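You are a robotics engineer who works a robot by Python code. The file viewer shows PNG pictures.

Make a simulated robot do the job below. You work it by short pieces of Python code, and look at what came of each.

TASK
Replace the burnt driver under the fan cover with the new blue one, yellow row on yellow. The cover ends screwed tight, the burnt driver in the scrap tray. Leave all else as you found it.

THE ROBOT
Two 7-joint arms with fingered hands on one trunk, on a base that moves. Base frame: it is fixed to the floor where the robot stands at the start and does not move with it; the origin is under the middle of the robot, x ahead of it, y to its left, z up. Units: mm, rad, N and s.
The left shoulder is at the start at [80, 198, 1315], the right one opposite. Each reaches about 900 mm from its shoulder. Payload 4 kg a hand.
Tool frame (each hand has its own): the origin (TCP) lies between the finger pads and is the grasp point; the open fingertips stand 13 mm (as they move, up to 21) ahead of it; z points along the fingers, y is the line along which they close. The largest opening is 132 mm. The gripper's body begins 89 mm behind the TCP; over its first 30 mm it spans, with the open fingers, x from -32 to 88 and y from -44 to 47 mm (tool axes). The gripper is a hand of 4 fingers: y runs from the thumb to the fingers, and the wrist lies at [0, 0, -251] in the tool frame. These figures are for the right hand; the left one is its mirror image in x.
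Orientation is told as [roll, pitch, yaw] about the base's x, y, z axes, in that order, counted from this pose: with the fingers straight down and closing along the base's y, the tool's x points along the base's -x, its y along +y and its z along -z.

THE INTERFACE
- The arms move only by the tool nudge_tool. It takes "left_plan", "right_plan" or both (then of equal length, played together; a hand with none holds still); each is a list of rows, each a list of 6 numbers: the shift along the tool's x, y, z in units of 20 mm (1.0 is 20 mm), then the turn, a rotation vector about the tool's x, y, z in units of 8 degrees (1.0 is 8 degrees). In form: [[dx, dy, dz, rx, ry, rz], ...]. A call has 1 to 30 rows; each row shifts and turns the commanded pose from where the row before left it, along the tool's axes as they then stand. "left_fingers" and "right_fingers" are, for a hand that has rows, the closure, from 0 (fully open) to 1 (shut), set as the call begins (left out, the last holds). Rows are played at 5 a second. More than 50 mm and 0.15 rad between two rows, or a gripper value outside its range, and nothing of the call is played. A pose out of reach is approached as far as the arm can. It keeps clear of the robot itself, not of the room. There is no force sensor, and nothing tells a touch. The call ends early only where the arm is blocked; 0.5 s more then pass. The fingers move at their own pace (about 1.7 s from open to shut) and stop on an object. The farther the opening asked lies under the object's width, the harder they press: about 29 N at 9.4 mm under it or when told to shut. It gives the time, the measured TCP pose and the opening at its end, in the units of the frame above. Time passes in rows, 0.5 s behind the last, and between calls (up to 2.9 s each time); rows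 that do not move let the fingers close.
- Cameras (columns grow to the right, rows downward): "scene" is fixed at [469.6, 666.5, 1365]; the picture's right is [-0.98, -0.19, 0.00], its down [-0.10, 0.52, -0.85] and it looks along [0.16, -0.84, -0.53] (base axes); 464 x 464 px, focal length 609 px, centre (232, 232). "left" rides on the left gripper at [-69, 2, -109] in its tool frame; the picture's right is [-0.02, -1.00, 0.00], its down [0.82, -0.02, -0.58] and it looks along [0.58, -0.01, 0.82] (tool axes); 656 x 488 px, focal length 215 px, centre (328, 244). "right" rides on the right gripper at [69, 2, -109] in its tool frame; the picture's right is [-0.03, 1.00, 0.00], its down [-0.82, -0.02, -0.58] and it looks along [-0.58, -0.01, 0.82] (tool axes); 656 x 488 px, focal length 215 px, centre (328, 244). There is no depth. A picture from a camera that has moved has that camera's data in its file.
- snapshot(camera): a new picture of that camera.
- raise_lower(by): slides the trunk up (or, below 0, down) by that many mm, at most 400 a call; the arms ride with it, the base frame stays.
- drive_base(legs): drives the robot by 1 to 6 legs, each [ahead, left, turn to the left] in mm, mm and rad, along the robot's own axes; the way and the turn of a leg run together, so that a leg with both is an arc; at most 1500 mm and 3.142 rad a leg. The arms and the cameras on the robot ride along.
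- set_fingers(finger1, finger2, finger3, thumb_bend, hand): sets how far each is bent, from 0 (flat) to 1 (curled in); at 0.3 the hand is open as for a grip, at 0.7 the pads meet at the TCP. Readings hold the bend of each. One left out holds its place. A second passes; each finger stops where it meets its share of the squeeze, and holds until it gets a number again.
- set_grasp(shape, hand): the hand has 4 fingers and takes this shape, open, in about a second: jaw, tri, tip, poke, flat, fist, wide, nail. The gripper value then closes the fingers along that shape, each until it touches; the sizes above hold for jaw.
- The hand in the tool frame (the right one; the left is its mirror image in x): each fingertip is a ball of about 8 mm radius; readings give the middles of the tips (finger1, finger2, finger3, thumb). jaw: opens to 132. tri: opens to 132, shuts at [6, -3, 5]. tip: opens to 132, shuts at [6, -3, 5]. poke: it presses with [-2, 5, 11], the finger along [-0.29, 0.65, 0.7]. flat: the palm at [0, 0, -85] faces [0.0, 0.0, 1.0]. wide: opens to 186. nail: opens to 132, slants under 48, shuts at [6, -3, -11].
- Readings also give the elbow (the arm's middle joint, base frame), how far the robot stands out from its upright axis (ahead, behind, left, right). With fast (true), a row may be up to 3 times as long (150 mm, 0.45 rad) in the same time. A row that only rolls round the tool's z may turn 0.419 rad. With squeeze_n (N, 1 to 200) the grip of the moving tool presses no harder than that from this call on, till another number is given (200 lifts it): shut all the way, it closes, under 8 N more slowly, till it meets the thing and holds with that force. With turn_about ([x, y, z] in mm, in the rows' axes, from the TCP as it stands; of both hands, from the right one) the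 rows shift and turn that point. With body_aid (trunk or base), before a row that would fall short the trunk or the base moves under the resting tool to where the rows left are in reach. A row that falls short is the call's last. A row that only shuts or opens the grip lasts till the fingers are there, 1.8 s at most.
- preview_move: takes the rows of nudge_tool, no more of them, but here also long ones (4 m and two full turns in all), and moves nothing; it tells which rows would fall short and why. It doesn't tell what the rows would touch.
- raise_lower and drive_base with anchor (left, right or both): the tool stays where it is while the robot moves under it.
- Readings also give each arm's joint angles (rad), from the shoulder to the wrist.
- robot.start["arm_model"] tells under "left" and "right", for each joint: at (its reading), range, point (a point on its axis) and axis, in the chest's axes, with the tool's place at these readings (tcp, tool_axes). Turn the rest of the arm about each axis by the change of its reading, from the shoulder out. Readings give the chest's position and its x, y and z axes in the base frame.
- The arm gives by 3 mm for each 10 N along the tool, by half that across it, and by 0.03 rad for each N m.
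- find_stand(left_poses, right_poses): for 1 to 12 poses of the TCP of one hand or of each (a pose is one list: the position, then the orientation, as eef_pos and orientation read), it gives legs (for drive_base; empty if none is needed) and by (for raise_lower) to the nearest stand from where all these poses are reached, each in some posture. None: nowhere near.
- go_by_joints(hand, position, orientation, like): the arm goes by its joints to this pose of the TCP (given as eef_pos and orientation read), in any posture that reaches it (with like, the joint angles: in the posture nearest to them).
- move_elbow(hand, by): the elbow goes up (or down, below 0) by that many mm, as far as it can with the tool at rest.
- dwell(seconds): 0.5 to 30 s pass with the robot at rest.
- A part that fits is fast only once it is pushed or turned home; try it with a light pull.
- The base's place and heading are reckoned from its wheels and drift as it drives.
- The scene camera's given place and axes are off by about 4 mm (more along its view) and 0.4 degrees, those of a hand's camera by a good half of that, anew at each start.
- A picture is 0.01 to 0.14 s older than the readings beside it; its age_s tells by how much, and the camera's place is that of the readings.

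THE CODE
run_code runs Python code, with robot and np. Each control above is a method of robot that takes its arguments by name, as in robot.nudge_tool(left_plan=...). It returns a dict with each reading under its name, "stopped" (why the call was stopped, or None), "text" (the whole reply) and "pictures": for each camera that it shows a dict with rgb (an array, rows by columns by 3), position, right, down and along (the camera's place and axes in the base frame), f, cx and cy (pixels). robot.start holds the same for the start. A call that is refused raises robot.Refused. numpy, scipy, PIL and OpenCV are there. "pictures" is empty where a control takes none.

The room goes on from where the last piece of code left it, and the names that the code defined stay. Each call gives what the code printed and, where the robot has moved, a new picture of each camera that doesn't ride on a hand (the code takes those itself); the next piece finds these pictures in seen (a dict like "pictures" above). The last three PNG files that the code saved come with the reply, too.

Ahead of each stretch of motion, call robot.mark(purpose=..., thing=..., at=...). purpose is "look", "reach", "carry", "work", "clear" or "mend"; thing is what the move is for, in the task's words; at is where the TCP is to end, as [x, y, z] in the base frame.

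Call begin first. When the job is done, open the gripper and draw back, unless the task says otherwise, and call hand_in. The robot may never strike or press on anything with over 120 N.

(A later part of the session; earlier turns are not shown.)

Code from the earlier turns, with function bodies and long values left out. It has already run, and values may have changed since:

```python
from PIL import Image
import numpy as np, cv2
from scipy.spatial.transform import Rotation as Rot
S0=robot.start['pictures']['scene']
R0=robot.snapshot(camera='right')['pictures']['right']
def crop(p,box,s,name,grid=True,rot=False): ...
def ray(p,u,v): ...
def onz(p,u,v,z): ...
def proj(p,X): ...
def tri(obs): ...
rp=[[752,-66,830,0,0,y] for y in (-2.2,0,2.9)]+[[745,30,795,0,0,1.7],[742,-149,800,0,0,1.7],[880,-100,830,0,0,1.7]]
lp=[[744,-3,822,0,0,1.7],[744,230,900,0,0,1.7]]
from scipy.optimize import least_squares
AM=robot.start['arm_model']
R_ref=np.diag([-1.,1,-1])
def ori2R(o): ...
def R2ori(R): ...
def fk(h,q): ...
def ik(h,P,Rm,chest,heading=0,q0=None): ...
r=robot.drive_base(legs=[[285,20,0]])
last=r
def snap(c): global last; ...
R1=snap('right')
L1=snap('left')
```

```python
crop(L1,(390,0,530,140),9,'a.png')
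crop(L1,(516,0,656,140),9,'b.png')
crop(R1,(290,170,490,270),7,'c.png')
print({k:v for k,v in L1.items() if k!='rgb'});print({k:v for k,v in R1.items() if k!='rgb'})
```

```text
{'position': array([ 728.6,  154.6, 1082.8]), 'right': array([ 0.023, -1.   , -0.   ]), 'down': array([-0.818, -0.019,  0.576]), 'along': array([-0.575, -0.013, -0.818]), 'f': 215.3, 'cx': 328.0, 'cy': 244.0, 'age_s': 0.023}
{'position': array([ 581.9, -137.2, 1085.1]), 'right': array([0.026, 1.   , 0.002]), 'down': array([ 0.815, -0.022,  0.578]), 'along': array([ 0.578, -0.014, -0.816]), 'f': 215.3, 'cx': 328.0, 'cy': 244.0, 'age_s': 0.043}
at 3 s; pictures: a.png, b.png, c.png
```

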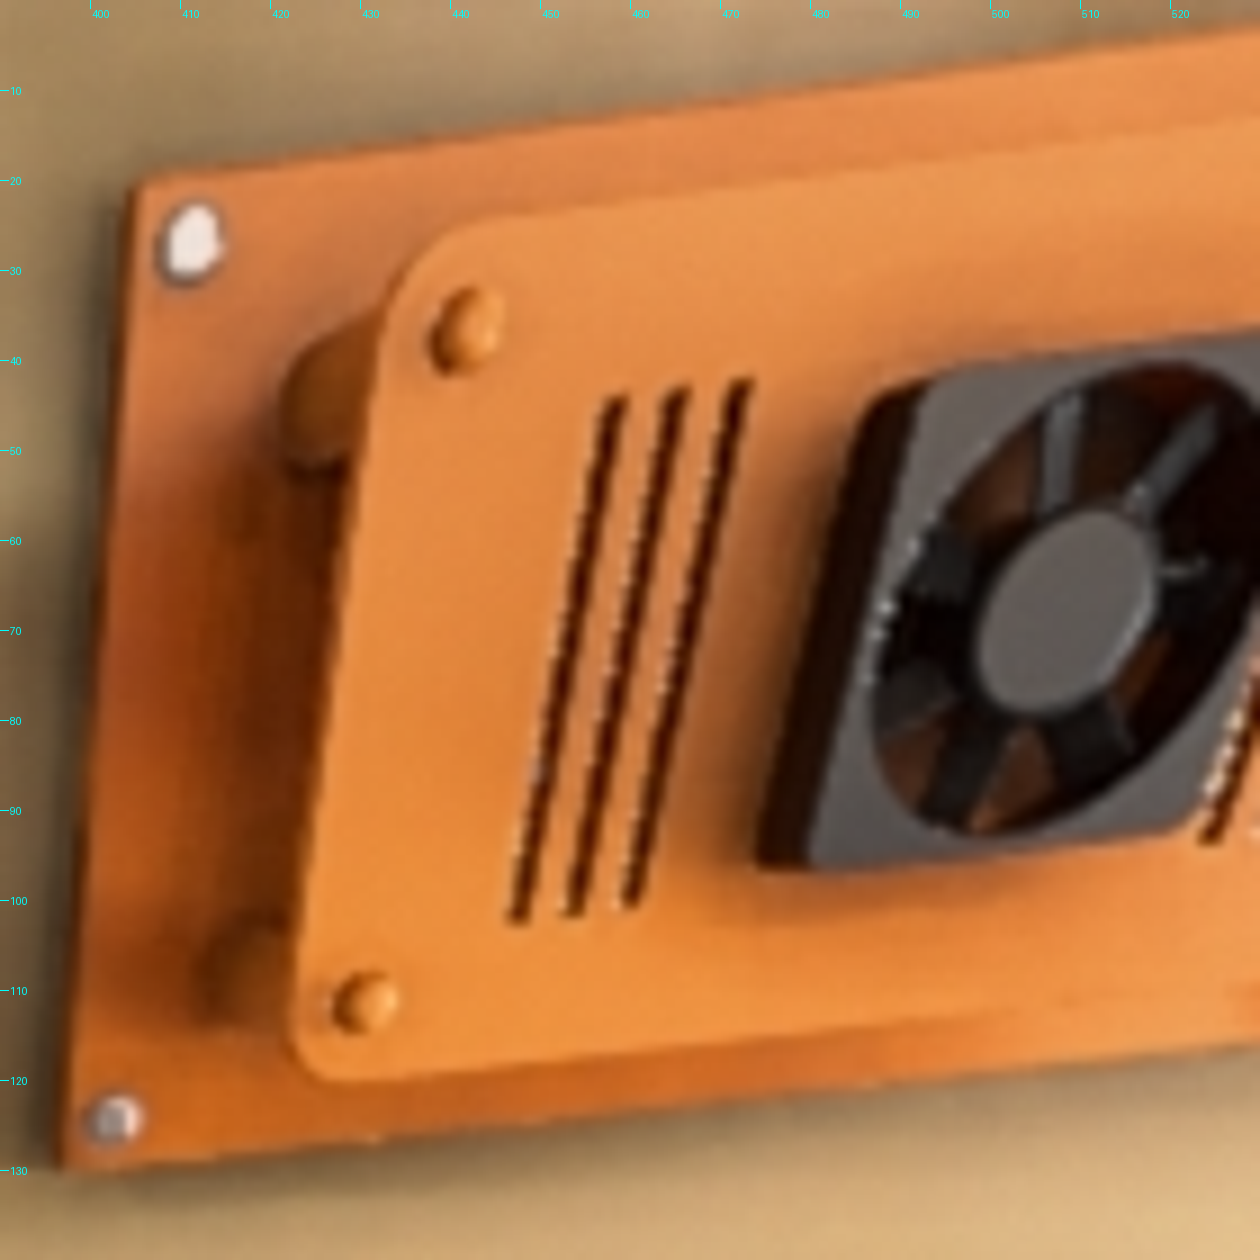

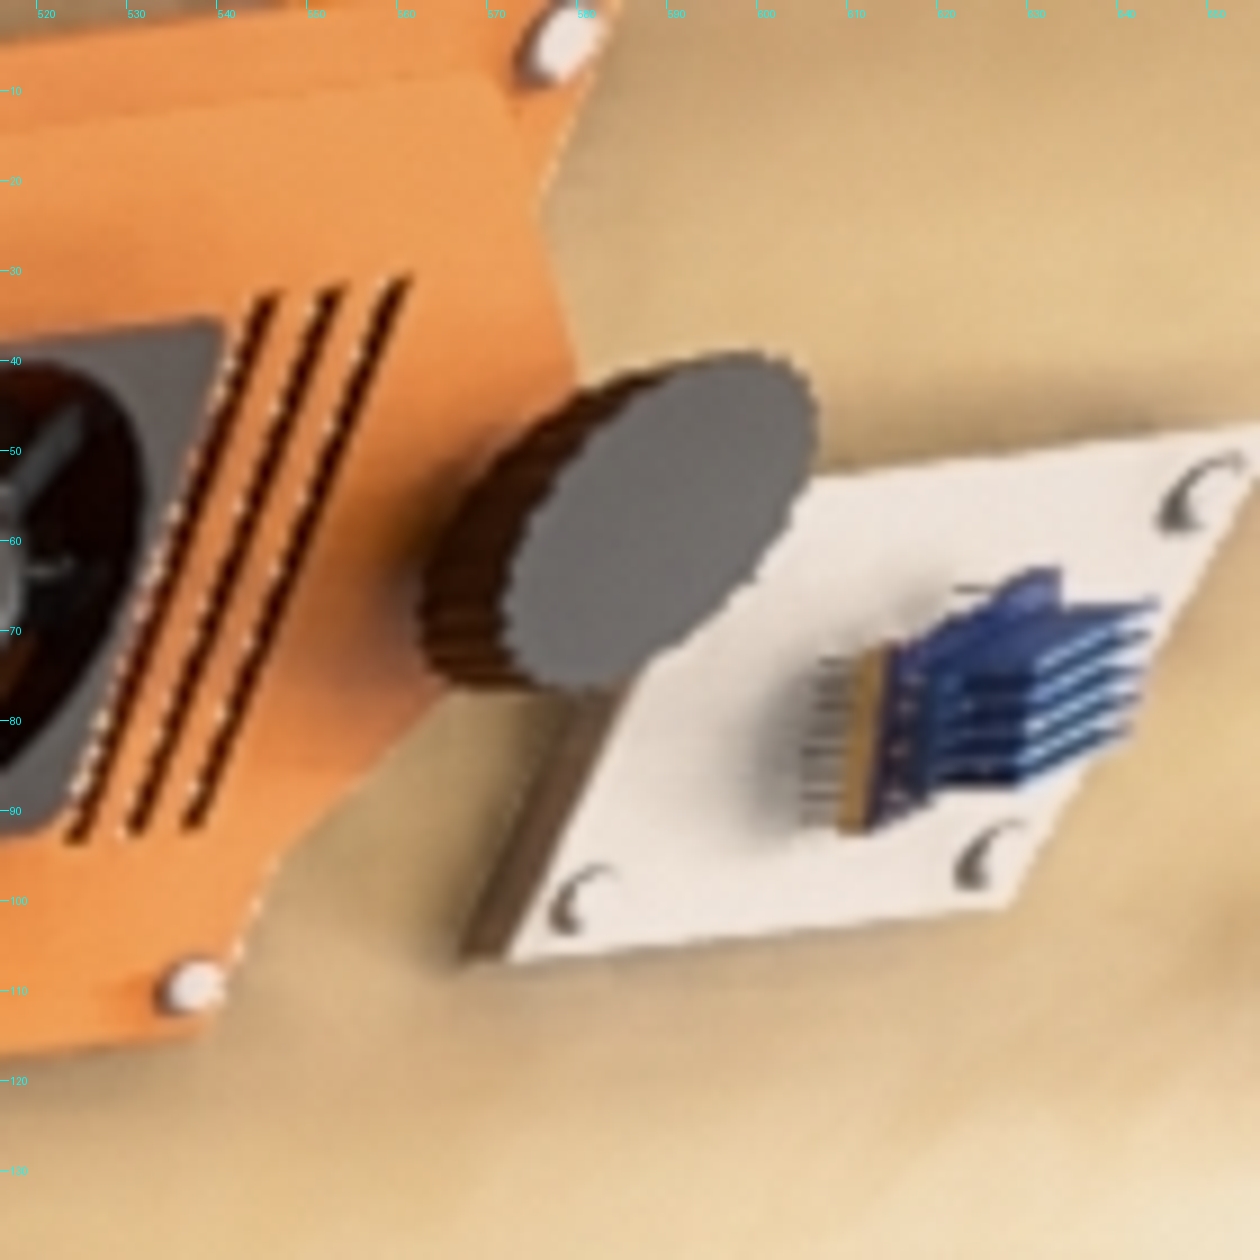

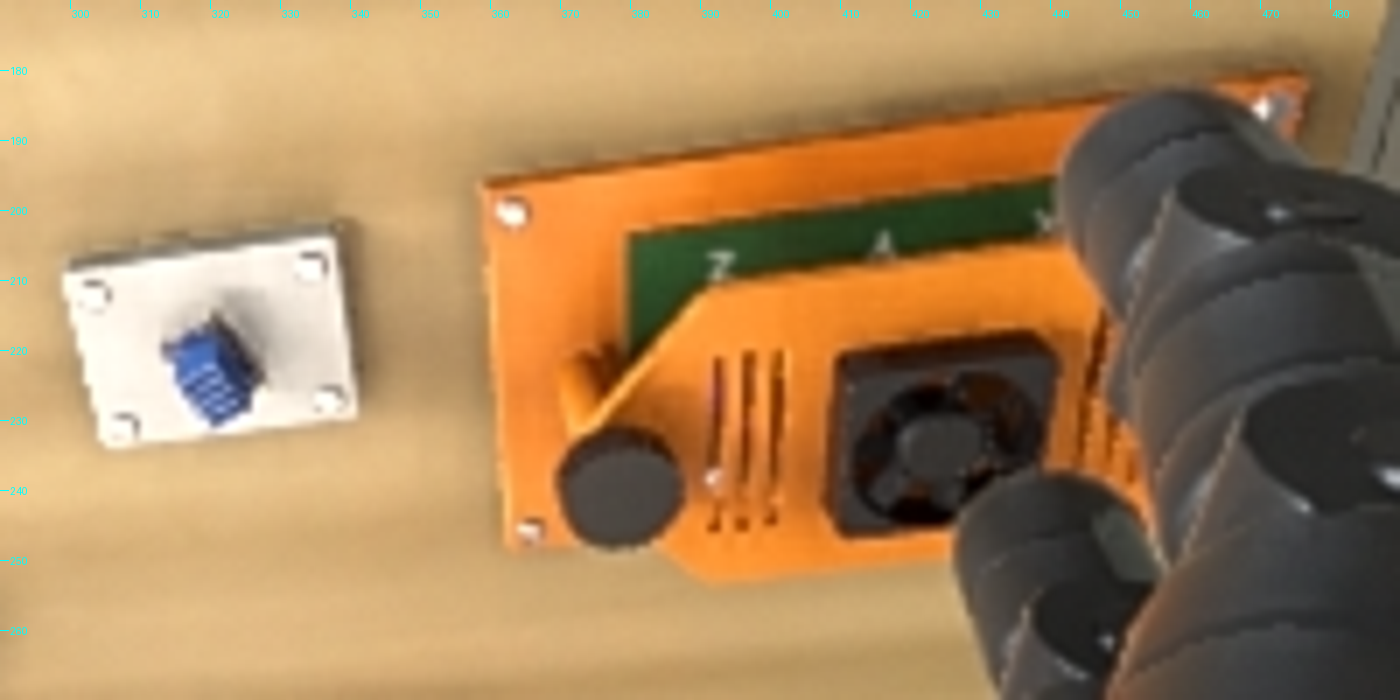

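```python
pts={'knobtop':((589.5,57.7),(378.3,240.7)),
'fanhub':((508.3,67.7),(424.3,233.7)),
'base screw NR':((537.5,109.3),(363.0,200.2)),
'base screw FR':((578.5,4.7),(365.5,245.5)),
'base screw NL':((402.8,124.2),(471,185.3)),
'spare NL':((581,99.7),(334.3,208)),
'spare NR':((626,94.7),(303.3,212.2)),
'spare FR':((649.5,54.5),(307.5,231)),
'fan top FR':((541.5,35),(409.5,246.5)),
'fan top NR':((521.5,92.5),(409.8,223.8)),
'fan top NL':((479.5,97),(441.3,220)),
'slot1 near':((537.3,92),(392.5,221)),
'slot1 far':((560.7,30.7),(391.8,245.3)),
'slot3 near':((524.3,93.5),(401.0,220)),
'slot3 far':((545.7,32.5),(399.8,244.7)),
}
for k,(a,b) in pts.items():
    print(k,tri([(L1,*a),(R1,*b)]))
for uv in [(441.7,36.5),(430.5,111.3)]: print(onz(L1,*uv,820))
for uv in [(607,46),(572,69),(598,39),(581,76.5)]: print(onz(L1,*uv,832))
```

```text
knobtop (array([757.065, -71.128, 835.746]), [array([-3.1,  2.4]), array([-0.5,  1.3])])
fanhub (array([749.325,  -6.941, 831.681]), [array([-1.9,  2. ]), array([-0.6,  1. ])])
base screw NR (array([716.791, -88.851, 786.875]), [array([-1.7,  1.4]), array([-0.5,  1.1])])
base screw FR (array([800.316, -78.761, 786.611]), [array([-2.5,  2.3]), array([-0.4,  0.9])])
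base screw NL (array([698.037,  64.05 , 786.064]), [array([-0.8,  1.2]), array([-0.7,  0.9])])
spare NL (array([ 727.365, -131.548,  788.427]), [array([-1.8,  1.3]), array([-0.4,  0.9])])
spare NR (array([ 733.235, -179.09 ,  788.074]), [array([-2. ,  1.2]), array([-0.3,  0.9])])
spare FR (array([ 767.274, -175.397,  788.017]), [array([-2.3,  1.5]), array([-0.3,  0.8])])
fan top FR (array([770.93 , -23.583, 832.196]), [array([-2.6,  2.6]), array([-0.5,  1.1])])
fan top NR (array([732.259, -29.82 , 830.989]), [array([-0.9,  0.8]), array([-0.3,  0.5])])
fan top NL (array([727.196,  10.135, 832.724]), [array([-1.4,  1.5]), array([-0.6,  1. ])])
slot1 near (array([732.75 , -51.247, 822.27 ]), [array([-1.5,  1.3]), array([-0.4,  0.8])])
slot1 far (array([775.767, -46.063, 821.76 ]), [array([-2.8,  2.6]), array([-0.5,  1.2])])
slot3 near (array([731.435, -39.491, 821.943]), [array([-1.2,  1.1]), array([-0.4,  0.7])])
slot3 far (array([774.671, -34.048, 821.633]), [array([-2.2,  2.1]), array([-0.4,  0.9])])
[771.676  54.536 820.   ]
[715.091  47.633 820.   ]
[767.091 -85.698 832.   ]
[751.159 -65.899 832.   ]
[771.266 -74.622 832.   ]
[746.066 -77.801 832.   ]
at 3 s; pictures: none, as the robot has not moved
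```

```python
PICS={}
def snap(c,name=None):
    global last
    r=robot.snapshot(camera=c); p=dict(r['pictures'][c]); p['cam']=c
    if c!='scene':
        if c+'_eef_pos' in r:
            p['tcp']=np.array(r[c+'_eef_pos']); p['ori']=np.array(r[c+'_orientation']); p['tips']=np.array(r[c+'_fingertips'])
        else:
            p['tcp']=np.array(last[c+'_eef_pos']); p['ori']=np.array(last[c+'_orientation']); p['tips']=np.array(last[c+'_fingertips'])
    if name: PICS[name]=p
    return p
r=robot.snapshot(camera='right'); print(r.keys()); print(r['text'])
R1=snap('right','R1'); L1=snap('left','L1')
def show(r,hs=('right',)):
    print('stopped',r['stopped'],'clock',r.get('clock'))
    for h in hs:
        for k in ['eef_pos','orientation','grip_width','shape','bend','fingertips','joint angles']:
            print(' ',h,k,r.get(h+'_'+k))
    print('  chest',r.get('chest position'))
robot.mark(purpose='reach',thing='thumb screw of the fan cover',at=[757,-71,836])
last=robot.set_grasp(shape='tri',hand='right'); show(last)
R2=snap('right','R2')
Image.fromarray(R2['rgb']).resize((1312,976),Image.LANCZOS).save('right.png')
```

```text
dict_keys(['stopped', 'text', 'taken', 'pictures'])
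taken
stopped None clock 3.7
  right eef_pos [648.4, -137.1, 975.2]
  right orientation [-0.001, -0.002, -0.001]
  right grip_width 132.1
  right shape tri
  right bend [0.3, 0.3, 0.3, 0.3]
  right fingertips [[18.0, 73.8, 5.7], [-17.5, 74.7, 4.4], [-18.6, -73.9, 4.9], [19.1, -73.4, 5.4]]
  right joint angles [-0.148, -0.995, 1.663, 1.396, 1.847, 2.861, 0.424]
  chest [295.2, 19.0, 1315.0]
at 4 s; pictures: scene, right.png
```

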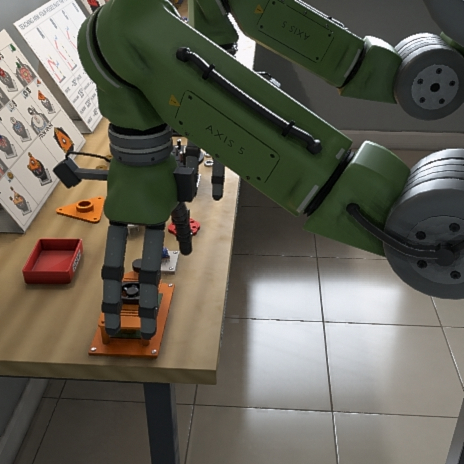

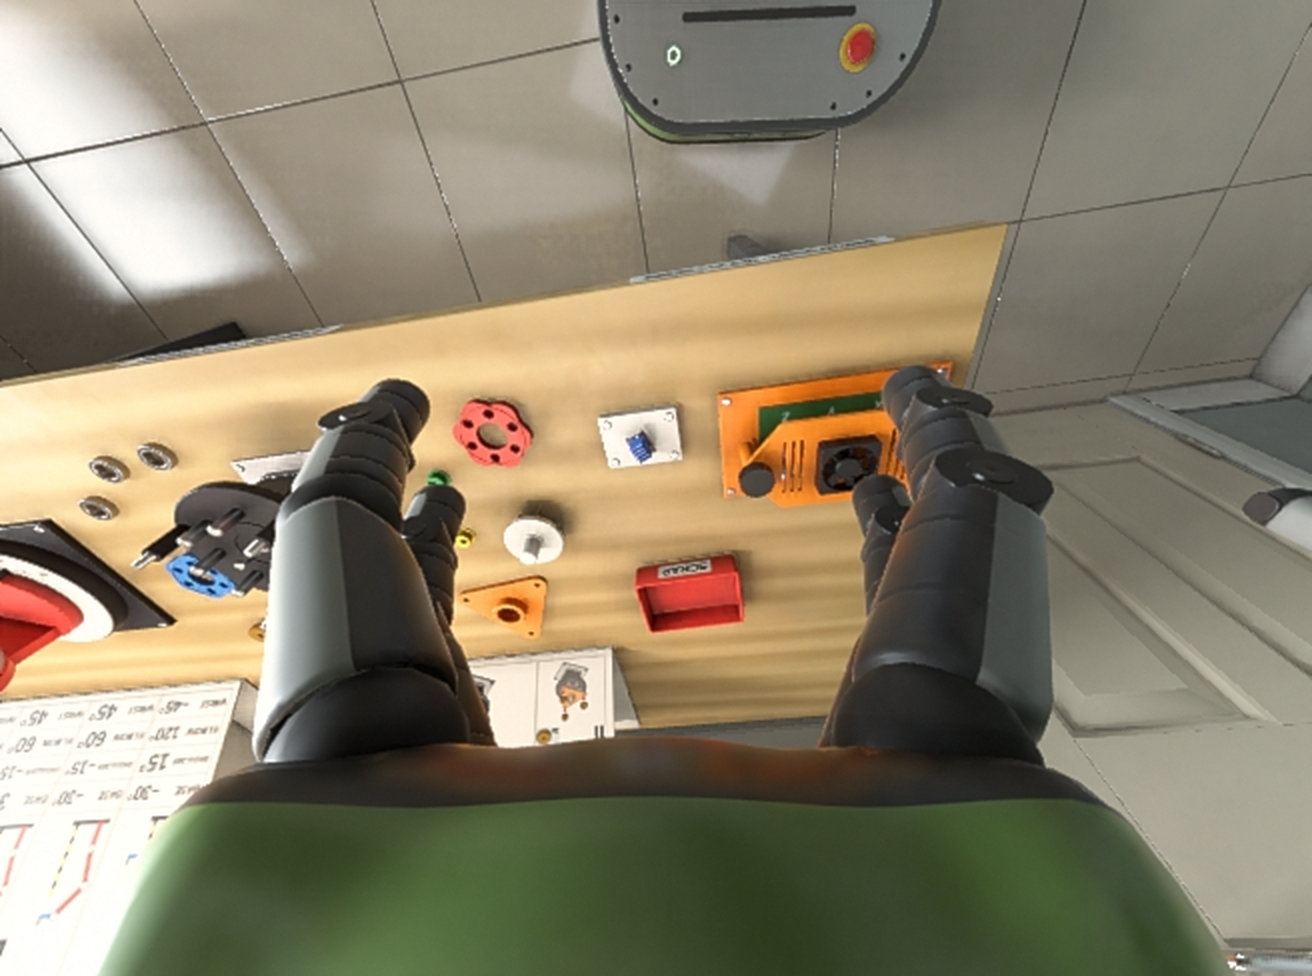

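```python
CMD={'right':[np.array([649.6,-137.5,975.0]),ori2R([-0.001,-0.002,-0.001])],
     'left':[np.array([658.9,151.7,974.6]),ori2R([0,-0.002,-0.001])]}
YAW={'right':0.0,'left':0.0}
U=np.deg2rad(8)
def Ryaw(y,roll=0,pitch=0): return ori2R([roll,pitch,y])
def poses2rows(h,poses):
    p,R=CMD[h]; rows=[]
    for P,Q in poses:
        d=R.T@(P-p); w=Rot.from_matrix(R.T@Q).as_rotvec()
        rows.append([float(x) for x in np.r_[d/20,w/U]]); p,R=P,Q
    return rows
def prof(n,ease=True):
    if n<=2 or not ease: return np.arange(1,n+1)/n
    w=np.ones(n); w[0]=0.55; w[-1]=0.45
    if n>5: w[1]=0.9; w[-2]=0.8
    return np.cumsum(w)/w.sum()
def path(h,wps,yaw=None,step=35,astep=0.135,n=None,ease=True,tilt=None):
    # polyline (corner-smoothed) of TCP positions; yaw goes evenly along it
    from scipy.interpolate import PchipInterpolator
    p0,R0_=CMD[h]; y0=YAW[h]; y1=y0 if yaw is None else yaw
    W=np.array([p0]+[np.array(w,float) for w in wps]); s=np.r_[0,np.cumsum(np.linalg.norm(np.diff(W,axis=0),axis=1)+1e-6)]
    f=PchipInterpolator(s/s[-1],W)
    T0=Rot.from_matrix(Ryaw(y0).T@R0_).as_rotvec(); T1=np.zeros(3) if tilt is None else np.array(tilt,float)
    def mk(n): return [(f(min(t,1)),Ryaw(y0+(y1-y0)*t)@Rot.from_rotvec(T0+(T1-T0)*t).as_matrix()) for t in prof(n,ease)]
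    if n is None:
        n=1
        while True:
            rows=np.array(poses2rows(h,mk(n)))
            if np.linalg.norm(rows[:,:3],axis=1).max()*20<=step and np.linalg.norm(rows[:,3:],axis=1).max()*U<=astep: break
            n+=1
    return mk(n),y1
LOG=[]
def play(plans,fingers=None,pad=0,**kw):
    # plans: {hand:(poses,yaw_end)}
    global last
    args={}; N=max(len(v[0]) for v in plans.values())+pad
    for h,(poses,y) in plans.items():
        rows=poses2rows(h,poses); rows+= [[0.]*6]*(N-len(rows)); args[h+'_plan']=rows
    for h,v in (fingers or {}).items(): args[h+'_fingers']=float(v)
    r=robot.nudge_tool(**args,**kw); last=r
    for h,(poses,y) in plans.items():
        if poses: CMD[h]=[poses[-1][0].copy(),poses[-1][1].copy()]
        YAW[h]=y
        e=np.array(r[h+'_eef_pos'])-CMD[h][0]; w=Rot.from_matrix(ori2R(r[h+'_orientation'])@CMD[h][1].T).as_rotvec()
        LOG.append((h,CMD[h][0].copy(),y,e,w))
        print(h,'rows',N,'cmd',CMD[h][0],'yaw',round(y,3),'err',e,w,'width',r[h+'_grip_width'])
    if r['stopped']: print('STOPPED',r['stopped'])
    return r
def prev(h,poses):
    print(robot.preview_move(**{h+'_plan':poses2rows(h,poses)})['text'])
pl=path('right',[[725,-92,935],[755,-71,885]],yaw=-1.85)
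print(len(pl[0])); prev('right',pl[0])
```

```text
15
every row is in reach
right fingertips at the last pose, as now bent (base frame): [[830.0, -74.0, 881.0], [820.0, -109.0, 881.0], [678.0, -68.0, 881.0], [688.0, -33.0, 881.0]]
at 4 s; pictures: scene
```

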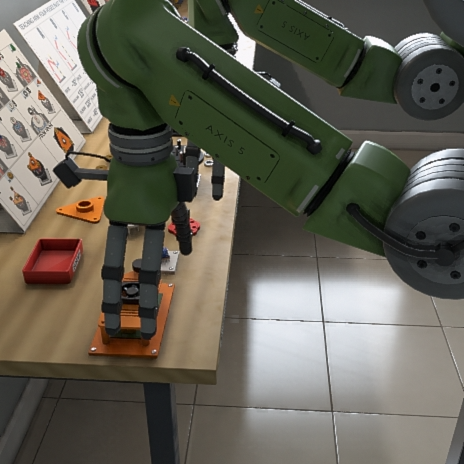

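```python
r=play({'right':pl},fingers={'right':0.62}); show(r)
def full(p,name): Image.fromarray(p['rgb']).resize((1312,976),Image.LANCZOS).save(name)
R3=snap('right','R3'); full(R3,'right.png')
L3=snap('left','L3'); full(L3,'left.png')
```

```text
right rows 15 cmd [755. -71. 885.] yaw -1.85 err [-2.7 -0.1  1. ] [ 0.005 -0.001  0.001] width 49.1
stopped None clock 7.7
  right eef_pos [752.3, -71.1, 886.0]
  right orientation [0.0, 0.005, -1.849]
  right grip_width 49.1
  right shape tri
  right bend [0.55, 0.55, 0.55, 0.55]
  right fingertips [[17.8, 33.5, 5.7], [-17.0, 33.1, 6.4], [-18.3, -32.4, 6.0], [17.4, -32.5, 4.9]]
  right joint angles [-0.276, -0.255, 0.99, 1.222, 2.122, 2.55, 2.67]
  chest [295.2, 18.6, 1320.5]
at 8 s; pictures: scene, right.png, left.png
```

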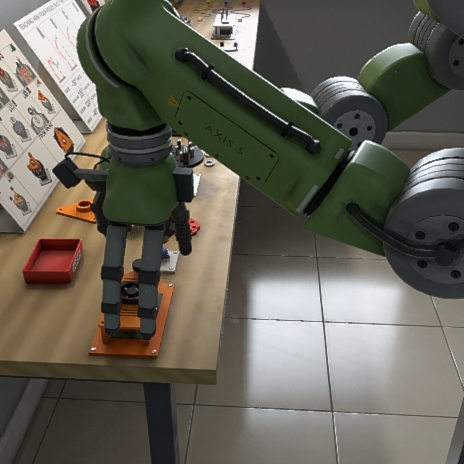

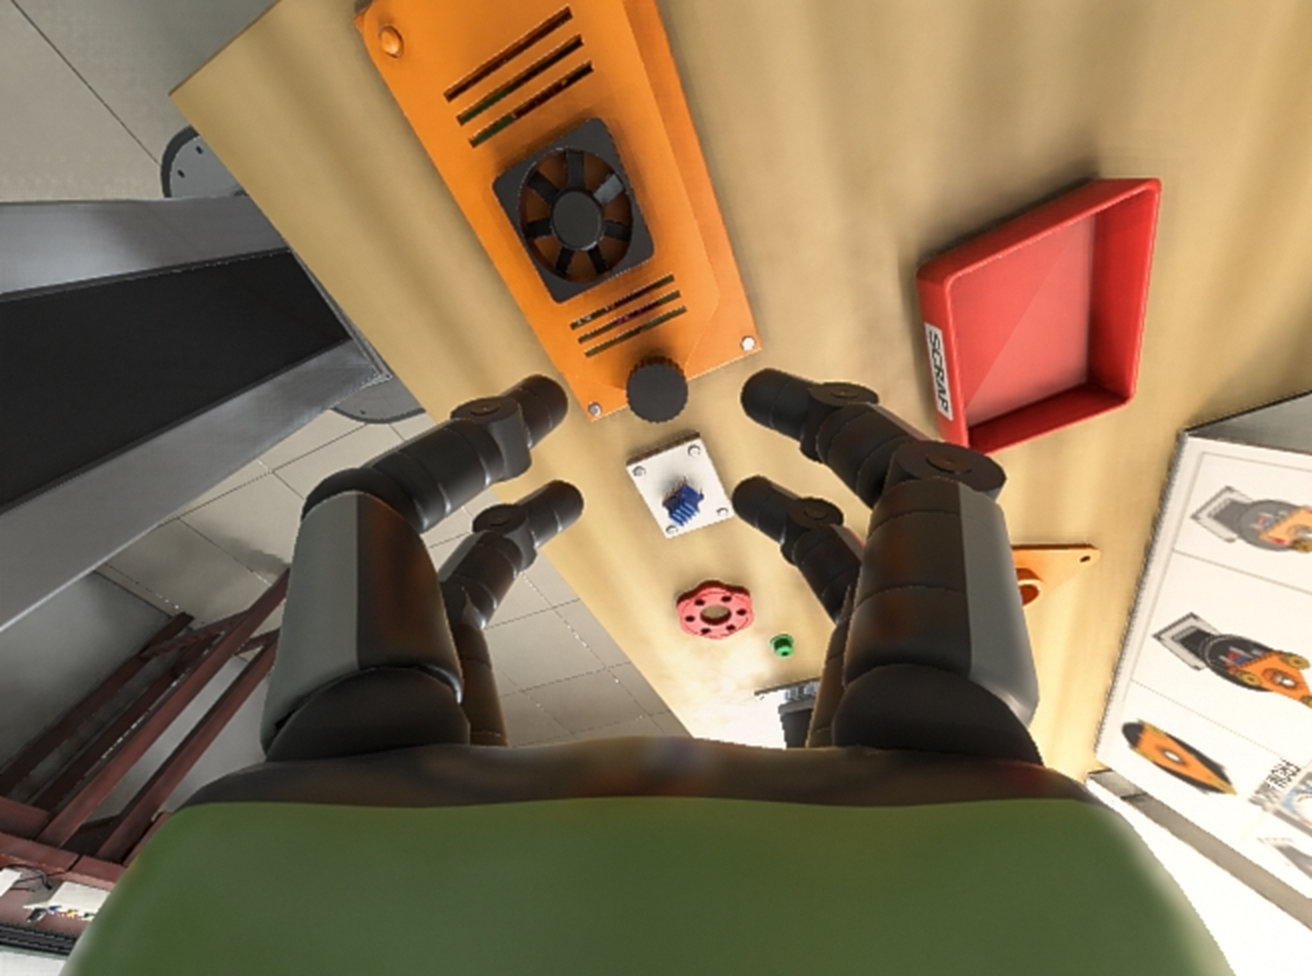

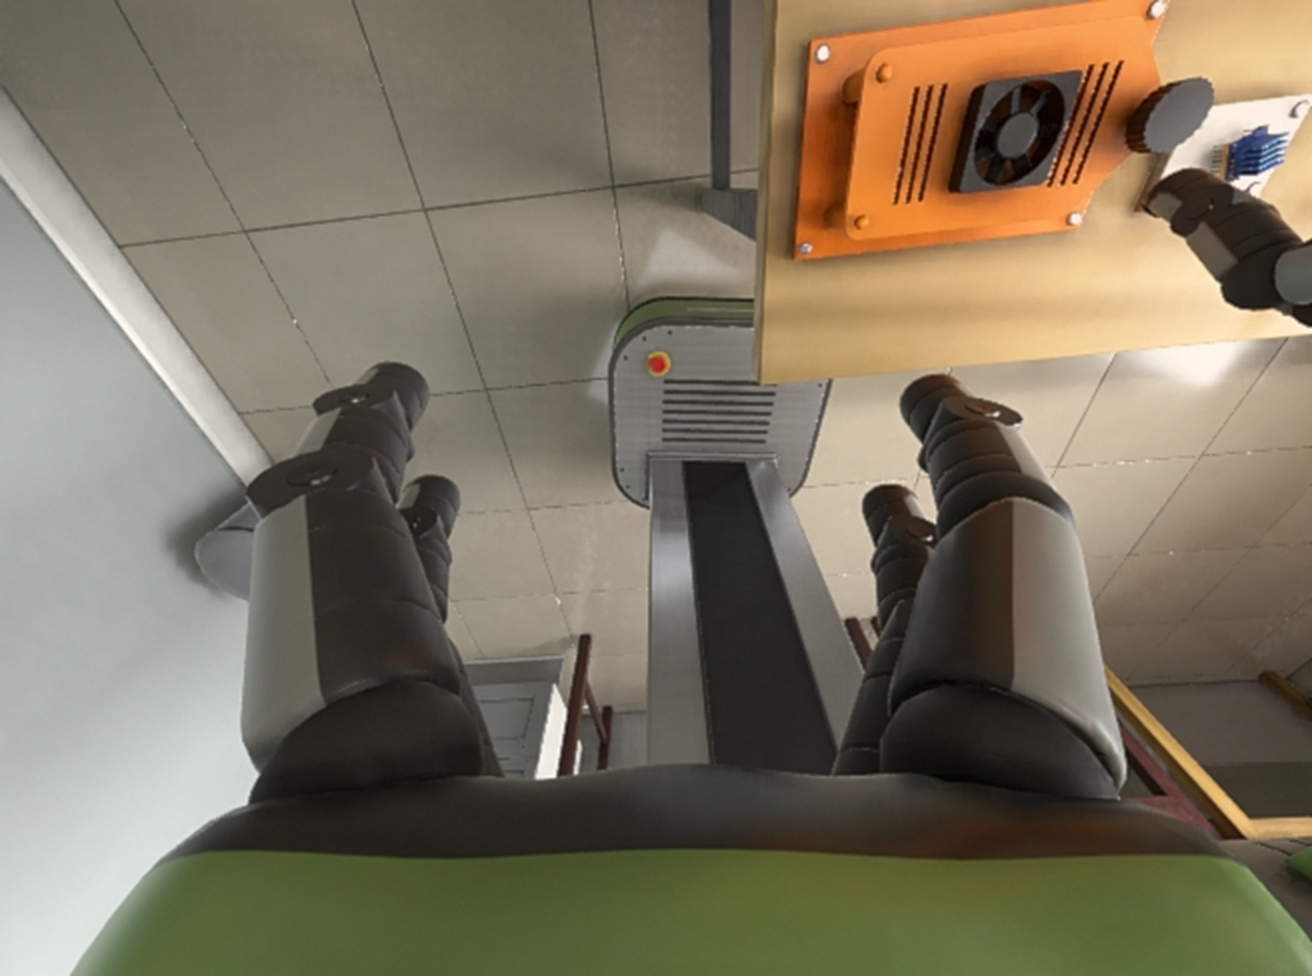

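```python
crop(R3,(250,160,400,280),9,'a.png')
crop(R3,(230,40,370,190),8,'b.png')
crop(R3,(170,0,310,90),9,'c.png')
print({k:v for k,v in R3.items() if k!='rgb'})
for t in R3['tips']:
    X=R3['tcp']+ori2R(R3['ori'])@t; print(t,proj(R3,X))
Rm=ori2R(R3['ori']); print(Rm.T@(R3['position']-R3['tcp']),Rm.T@R3['right'],Rm.T@R3['down'],Rm.T@R3['along'])
for P in (R2,L3):
    Rm=ori2R(P['ori']); print(Rm.T@(P['position']-P['tcp']),Rm.T@P['right'],Rm.T@P['down'],Rm.T@P['along'])
```

```text
{'position': array([775.5,  -5.7, 996.2]), 'right': array([ 0.955, -0.297, -0.   ]), 'down': array([-0.243, -0.782,  0.575]), 'along': array([-0.171, -0.548, -0.819]), 'f': 215.3, 'cx': 328.0, 'cy': 244.0, 'age_s': 0.021, 'cam': 'right', 'tcp': array([752.3, -71.1, 886. ]), 'ori': array([ 0.   ,  0.005, -1.849]), 'tips': array([[ 17.8,  33.5,   5.7],
       [-17. ,  33.1,   6.4],
       [-18.3, -32.4,   6. ],
       [ 17.4, -32.5,   4.9]])}
[17.8 33.5  5.7] [380.779 200.554]
[-17.   33.1   6.4] [373.849 248.426]
[-18.3 -32.4   6. ] [276.884 252.146]
[ 17.4 -32.5   4.9] [266.404 204.281]
[  69.807    4.347 -109.852] [-0.024  1.     0.   ] [-0.815 -0.019 -0.579] [-0.578 -0.014  0.816]
[  67.882    0.922 -109.637] [-0.027  1.    -0.004] [-0.815 -0.024 -0.579] [-0.579 -0.013  0.815]
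[ -70.503    3.041 -108.73 ] [-0.025 -1.     0.   ] [ 0.817 -0.021 -0.576] [ 0.575 -0.015  0.818]
at 8 s; pictures: a.png, b.png, c.png
```

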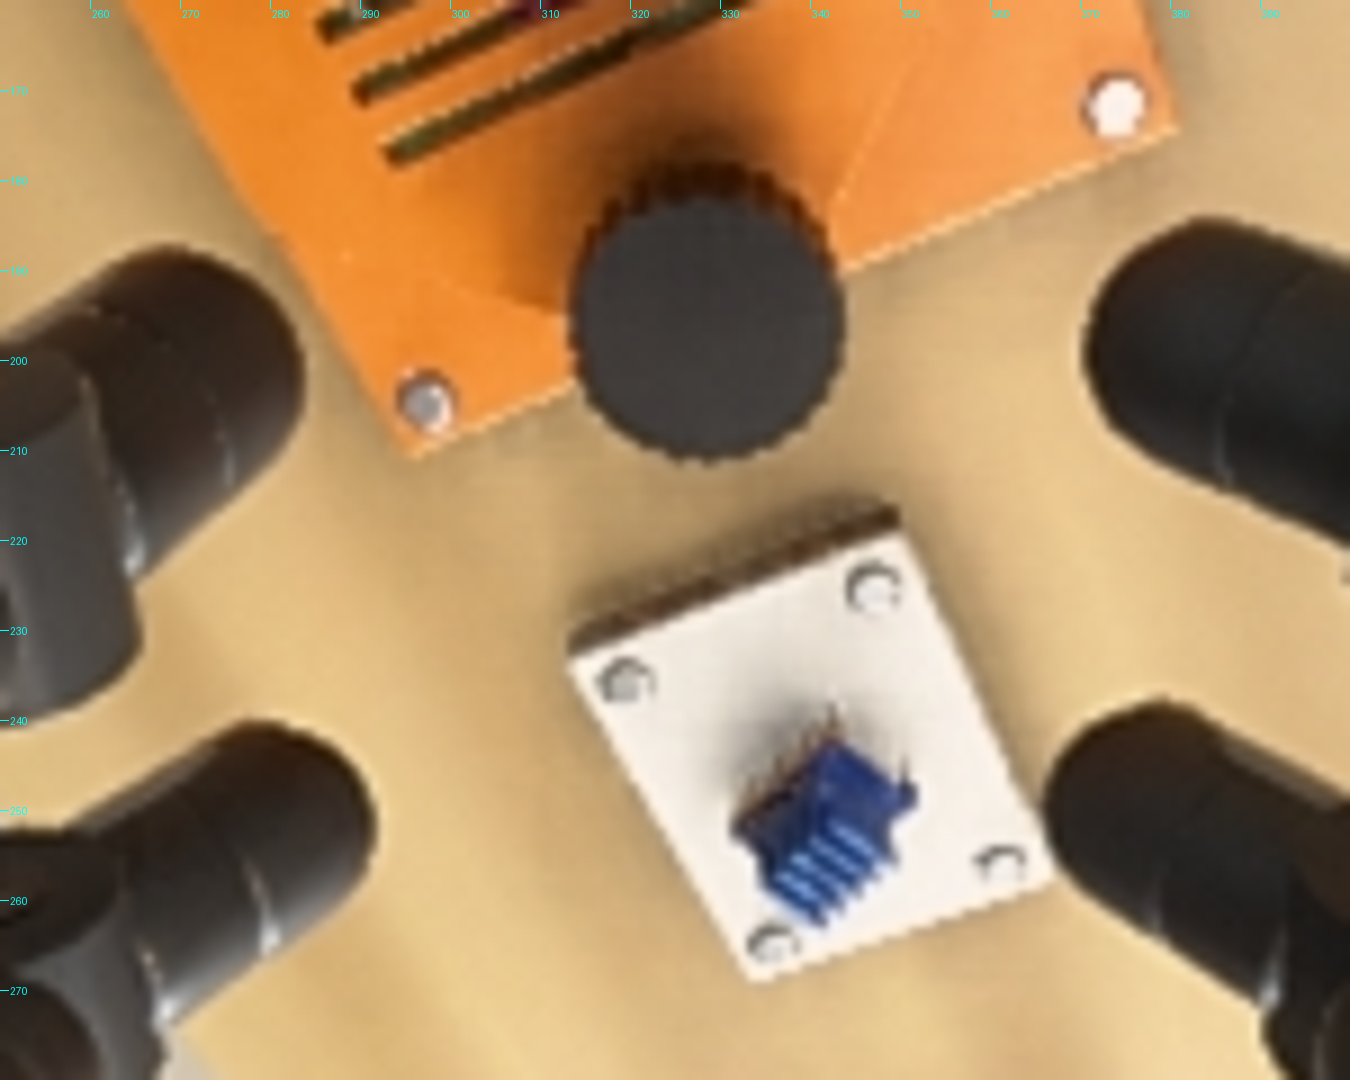

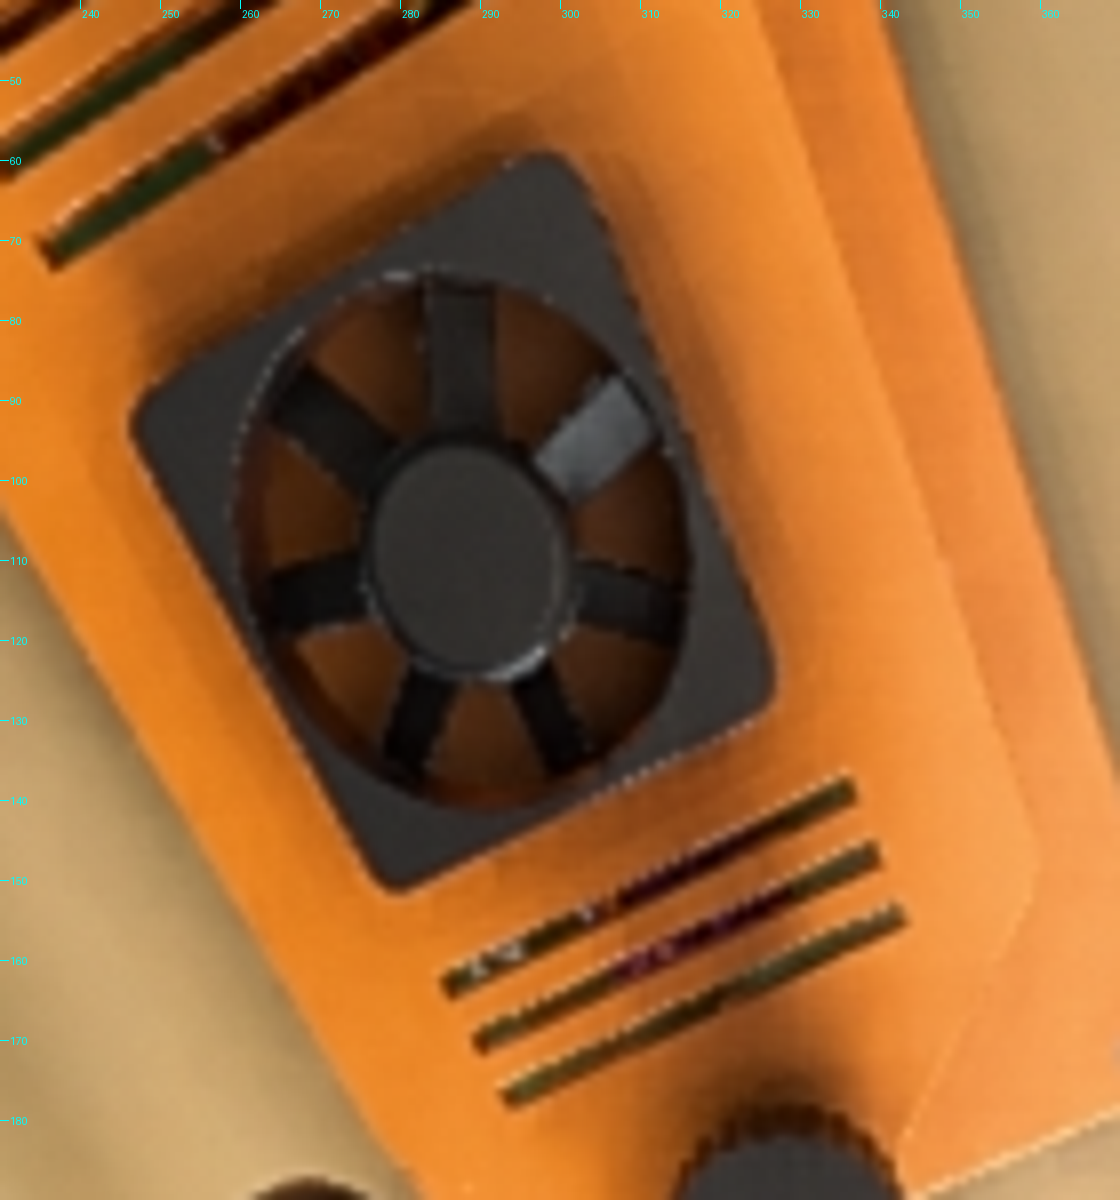

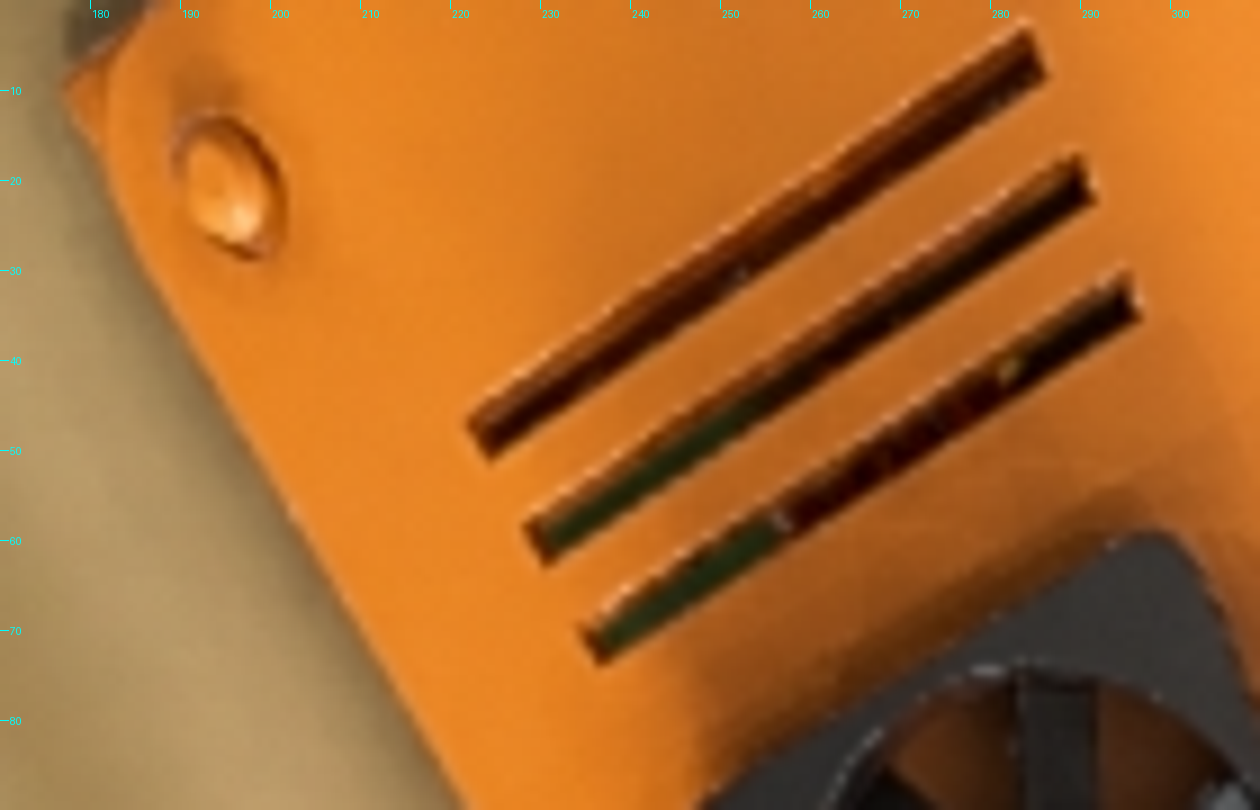

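```python
from scipy.ndimage import map_coordinates, gaussian_filter
def orth(M):
    u,_,vt=np.linalg.svd(M); return u@vt
MOUNT0={'right':(np.array([69.,2,-109]),orth(np.array([[-0.0256,1,0],[-0.815,-0.021,-0.579],[-0.579,-0.0138,0.815]]).T)),
        'left':(np.array([-69.,2,-109]),orth(np.array([[-0.0250,-1,0],[0.816,-0.0205,-0.578],[0.578,-0.0145,0.816]]).T))}
def tcp_est(p):
    t,M=MOUNT0[p['cam']]; C=orth(np.array([p['right'],p['down'],p['along']]).T)
    Ra=C@M.T; Rb=ori2R(p['ori']); Rm=orth(Ra+Rb)
    return (p['position']-Rm@t+p['tcp'])/2,Rm
def edge_pts(p,c,r,a0,a1,n=9,w=4,sign=1):
    g=gaussian_filter(p['rgb'].astype(float).mean(2),0.5); out=[]
    for a in np.deg2rad(np.linspace(a0,a1,n)):
        rr=np.arange(r-w,r+w,0.1); xs=c[0]+rr*np.cos(a); ys=c[1]+rr*np.sin(a)
        v=map_coordinates(g,[ys-0.5,xs-0.5],order=3); i=np.argmax(sign*np.gradient(v)); out.append((xs[i],ys[i]))
    return np.array(out)
TIPOBS=[] # (cam, tip xyz, outline px)
for t,c,r_,a0,a1 in [((18,-32.6,5.5),(269.7,201.5),14.3,-100,40),((18,32.6,5.5),(384.8,198.5),14.3,130,270),((-18,-32.6,5.5),(279.3,252.5),12.7,-100,40),((-18,32.6,5.5),(378.7,250.5),12.7,190,270)]:
    TIPOBS.append(('right',np.array(t),edge_pts(R3,c,r_,a0,a1)))
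crop(R2,(170,170,260,280),6,'a.png'); crop(R2,(410,170,500,280),6,'b.png')
def tool_ray(mt,u,v):
    d=mt[1]@np.array([(u-328)/215.3,(v-244)/215.3,1]); return mt[0],d/np.linalg.norm(d)
for cam,t,E in TIPOBS:
    ds=[]
    for u,v in E:
        o,d=tool_ray(MOUNT0[cam],u,v); ds.append(np.linalg.norm(np.cross(t-o,d)))
    print(t,np.array(ds))
for k in ['R1','R2','R3','L1','L3']: print(k,tcp_est(PICS[k])[0],R2ori(tcp_est(PICS[k])[1]))
```

```text
[ 18.  -32.6   5.5] [8.113 7.869 7.832 7.88  7.9   7.85  7.884 7.827 7.783]
[18.  32.6  5.5] [7.101 7.278 7.418 7.707 7.797 7.855 7.9   8.086 8.303]
[-18.  -32.6   5.5] [8.084 7.906 7.662 7.774 7.86  8.067 8.195 8.157 7.923]
[-18.   32.6   5.5] [7.425 7.279 7.379 7.323 7.435 7.375 7.465 7.827 8.057]
R1 [ 650.73  -138.575  975.669] [ 0.    -0.001 -0.001]
R2 [ 648.962 -137.575  975.522] [ 0.001 -0.002 -0.002]
R3 [753.56  -71.022 886.416] [-0.     0.005 -1.848]
L1 [659.26  152.024 974.329] [ 0.    -0.002 -0.002]
L3 [658.73  152.516 973.917] [ 0.    -0.002 -0.002]
at 8 s; pictures: a.png, b.png
```

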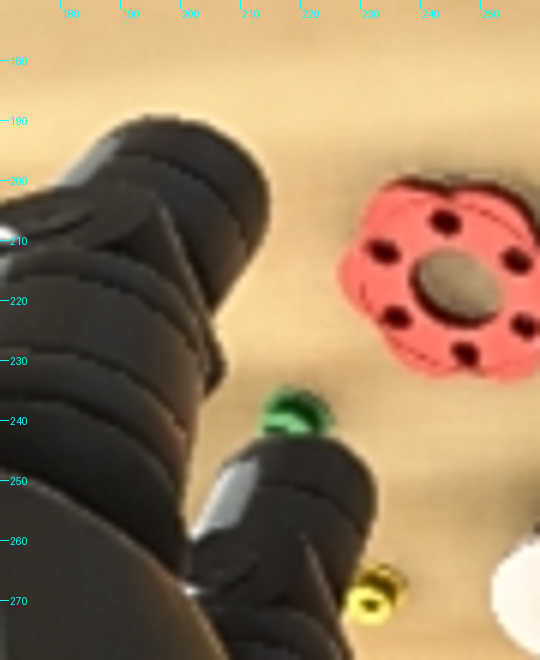

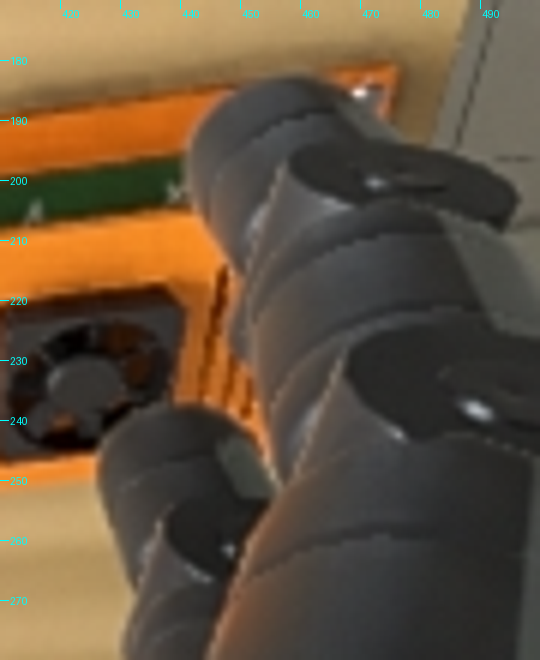

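```python
for t,c,r_,a0,a1 in [((18,-74,5),(198.5,204.5),15.5,-100,10),((18,74,5),(457.5,197.7),15.5,170,280),((-18,-74,5),(218.5,255),13.3,-50,10),((-18,74,5),(440,250),13.3,180,270)]:
    TIPOBS.append(('right',np.array(t,float),edge_pts(R2,c,r_,a0,a1)))
OBS={}
def add(pic,**kw):
    for k,v in kw.items(): OBS.setdefault(k,{})[pic]=v
add('L1',knob=(589.5,57.7),hub=(508.3,67.7),bNR=(537.5,109.3),bFR=(578.5,4.7),bNL=(402.8,124.2),bFL=(411.2,26.8),sNL=(581,99.7),sNR=(626,94.7),sFR=(649.5,54.5),
    s1n=(537.3,92),s1f=(560.7,30.7),s3n=(524.3,93.5),s3f=(545.7,32.5),t1n=(447.6,102.2),t1f=(458.8,44),t3n=(460,100.6),t3f=(472.6,42.2),pinN=(430.5,111.3),pinF=(441.7,36.5))
add('R1',knob=(378.3,240.7),hub=(424.3,233.7),bNR=(363.0,200.2),bFR=(365.5,245.5),bNL=(471,185.3),sNL=(334.3,208),sNR=(303.3,212.2),sFR=(307.5,231),sFL=(337,226.8),
    s1n=(392.5,221),s1f=(391.8,245.3),s3n=(401.0,220),s3f=(399.8,244.7))
add('R3',knob=(328.7,196.7),hub=(288.3,110.3),bNR=(297.3,204.4),bFR=(373.8,171.5),sNL=(319.6,235.8),sFL=(347,225),sNR=(335.7,264.5),sFR=(361.2,255.8),
    s1n=(293,177),s1f=(342.7,154.3),s3n=(285.5,163.3),s3f=(336.6,138.3),t1n=(223,48.7),t1f=(285.2,5.5),t3n=(235.5,71.7),t3f=(296,32.5),pinN=(195.3,20.7))
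add('S0',knob=(140.3,263.5),hub=(132.2,290.3),bNR=(170.5,285),bNL=(154,351.5),bFL=(93.3,349),sNR=(175.3,252.2),sNL=(171.3,268),sFR=(155.8,251.2),sFL=(150.8,267.5),
    s1n=(152.7,279.5),s1f=(124,278.3),t1n=(141.7,316),t1f=(110.7,314.8),t3n=(143.7,310.3),t3f=(112.3,309.3))
S0=dict(S0);S0['cam']='scene';PICS['S0']=S0
MOUNT=dict(MOUNT0); PT={}; CAMS={}
def mkcam(tp,tR,mt,f=215.3,cx=328.,cy=244.):
    C=tR@mt[1]; return dict(position=tp+tR@mt[0],right=C[:,0],down=C[:,1],along=C[:,2],f=f,cx=cx,cy=cy,tp=tp,tR=tR)
def bundle(verbose=True):
    pics=sorted({p for o in OBS.values() for p in o}); names=[k for k in OBS if len(OBS[k])>=2]
    base={p:(tcp_est(PICS[p]) if PICS[p]['cam']!='scene' else None) for p in pics}
    X0=[PT[k] if k in PT else tri([(PICS[p],*uv) for p,uv in OBS[k].items()])[0] for k in names]
    def unpack(x):
        mts={c:(MOUNT0[c][0]+x[6*i:6*i+3],Rot.from_rotvec(x[6*i+3:6*i+6]/1000).as_matrix()@MOUNT0[c][1]) for i,c in enumerate(['right','left'])}
        cams={}
        for j,p in enumerate(pics):
            d=x[12+6*j:18+6*j]; dR=Rot.from_rotvec(d[3:]/1000).as_matrix(); P=PICS[p]
            if P['cam']=='scene':
                C=dR@orth(np.array([P['right'],P['down'],P['along']]).T)
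                cams[p]=dict(position=P['position']+d[:3],right=C[:,0],down=C[:,1],along=C[:,2],f=P['f'],cx=P['cx'],cy=P['cy'])
            else: cams[p]=mkcam(base[p][0]+d[:3],dR@base[p][1],mts[P['cam']])
        return mts,cams,x[12+6*len(pics):].reshape(-1,3)
    def f(x):
        mts,cams,X=unpack(x); res=[x[:12]/np.array([1.7]*3+[3.]*3+[1.7]*3+[3.]*3)]
        for j,p in enumerate(pics):
            res.append(x[12+6*j:18+6*j]/(np.array([8.]*3+[12.]*3) if PICS[p]['cam']=='scene' else np.array([0.7]*3+[1.5]*3)))
        for k,Xi in zip(names,X):
            for p,uv in OBS[k].items(): res.append((proj(cams[p],Xi)-uv)/0.45)
        for cam,t,E in TIPOBS:
            D=np.c_[(E[:,0]-328)/215.3,(E[:,1]-244)/215.3,np.ones(len(E))]@mts[cam][1].T; D/=np.linalg.norm(D,axis=1)[:,None]
            res.append((np.linalg.norm(np.cross(t-mts[cam][0],D),axis=1)-7.9)/0.9)
        return np.concatenate(res)
    s=least_squares(f,np.r_[np.zeros(12+6*len(pics)),np.ravel(X0)],loss='soft_l1',f_scale=2.0)
    mts,cams,X=unpack(s.x); MOUNT.update(mts); CAMS.update(cams)
    for k,Xi in zip(names,X): PT[k]=Xi
    if verbose:
        print('mount',s.x[:6],s.x[6:12])
        for j,p in enumerate(pics): print(p,s.x[12+6*j:18+6*j],cams[p].get('tp'))
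        for k,Xi in zip(names,X): print(k,Xi,{p:round(float(np.linalg.norm(proj(cams[p],Xi)-uv)),1) for p,uv in OBS[k].items()})
bundle()
```

```text
mount [ 0.424 -0.249 -1.332 -0.665  0.875  0.805] [ 1.666  1.228  0.97  -0.611  1.066  0.798]
L1 [-0.257  0.198 -0.16   0.053  0.186 -0.133] [659.003 152.222 974.17 ]
R1 [-0.1    0.077 -0.072  0.158  0.055 -0.115] [ 650.63  -138.498  975.597]
R3 [ 0.326 -0.24   0.227 -0.041 -0.038  0.252] [753.886 -71.262 886.643]
S0 [ 4.789 -5.099  0.828 -1.414 -2.731 -2.564] None
knob [755.186 -70.128 836.525] {'L1': 0.6, 'R1': 0.5, 'R3': 0.5, 'S0': 0.5}
hub [747.195  -6.545 832.481] {'L1': 0.4, 'R1': 0.2, 'R3': 0.2, 'S0': 0.1}
bNR [714.906 -87.92  787.399] {'L1': 0.3, 'R1': 0.2, 'R3': 0.2, 'S0': 0.2}
bFR [798.138 -77.965 787.384] {'L1': 0.1, 'R1': 0.1, 'R3': 0.2}
bNL [696.171  64.659 787.305] {'L1': 0.1, 'R1': 0.0, 'S0': 0.1}
bFL [779.781  75.414 787.913] {'L1': 0.0, 'S0': 0.0}
sNL [ 725.175 -130.762  789.148] {'L1': 0.1, 'R1': 0.1, 'R3': 0.2, 'S0': 0.0}
sNR [ 730.874 -178.024  788.926] {'L1': 0.2, 'R1': 0.2, 'R3': 0.1, 'S0': 0.1}
sFR [ 764.698 -174.238  788.989] {'L1': 0.2, 'R1': 0.3, 'R3': 0.1, 'S0': 0.3}
s1n [730.617 -50.459 822.711] {'L1': 0.1, 'R1': 0.3, 'R3': 0.1, 'S0': 0.3}
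s1f [773.837 -45.593 822.576] {'L1': 0.1, 'R1': 0.4, 'R3': 0.1, 'S0': 0.1}
s3n [729.19  -38.698 822.424] {'L1': 0.3, 'R1': 0.6, 'R3': 0.0}
s3f [772.493 -33.526 822.302] {'L1': 0.1, 'R1': 0.1, 'R3': 0.1}
t1n [720.252  34.543 822.064] {'L1': 0.1, 'R3': 0.0, 'S0': 0.1}
t1f [763.642  39.782 822.335] {'L1': 0.2, 'R3': 0.1, 'S0': 0.2}
t3n [721.717  22.586 822.329] {'L1': 0.2, 'R3': 0.0, 'S0': 0.3}
t3f [765.214  27.884 822.222] {'L1': 0.4, 'R3': 0.1, 'S0': 0.4}
pinN [712.015  49.638 822.48 ] {'L1': 0.1, 'R3': 0.0}
sFL [ 758.858 -126.739  788.756] {'R1': 0.1, 'R3': 0.1, 'S0': 0.2}
at 8 s; pictures: none, as the robot has not moved
```

```python
last=robot.set_fingers(finger1=0.575,thumb_bend=0.575,finger2=1.0,finger3=1.0,hand='right'); show(last)
R4=snap('right','R4'); full(R4,'right.png')
```

```text
stopped None clock 8.7
  right eef_pos [752.3, -71.2, 886.1]
  right orientation [0.0, 0.005, -1.849]
  right grip_width 44.6
  right shape fingers
  right bend [0.57, 0.73, 0.73, 0.57]
  right fingertips [[18.4, 29.9, 6.2], [-17.8, 5.0, -2.2], [-18.3, -4.2, -2.4], [18.2, -30.6, 5.0]]
  right joint angles [-0.276, -0.255, 0.99, 1.222, 2.121, 2.552, 2.67]
  chest [295.1, 18.6, 1320.5]
at 9 s; pictures: scene, right.png
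```

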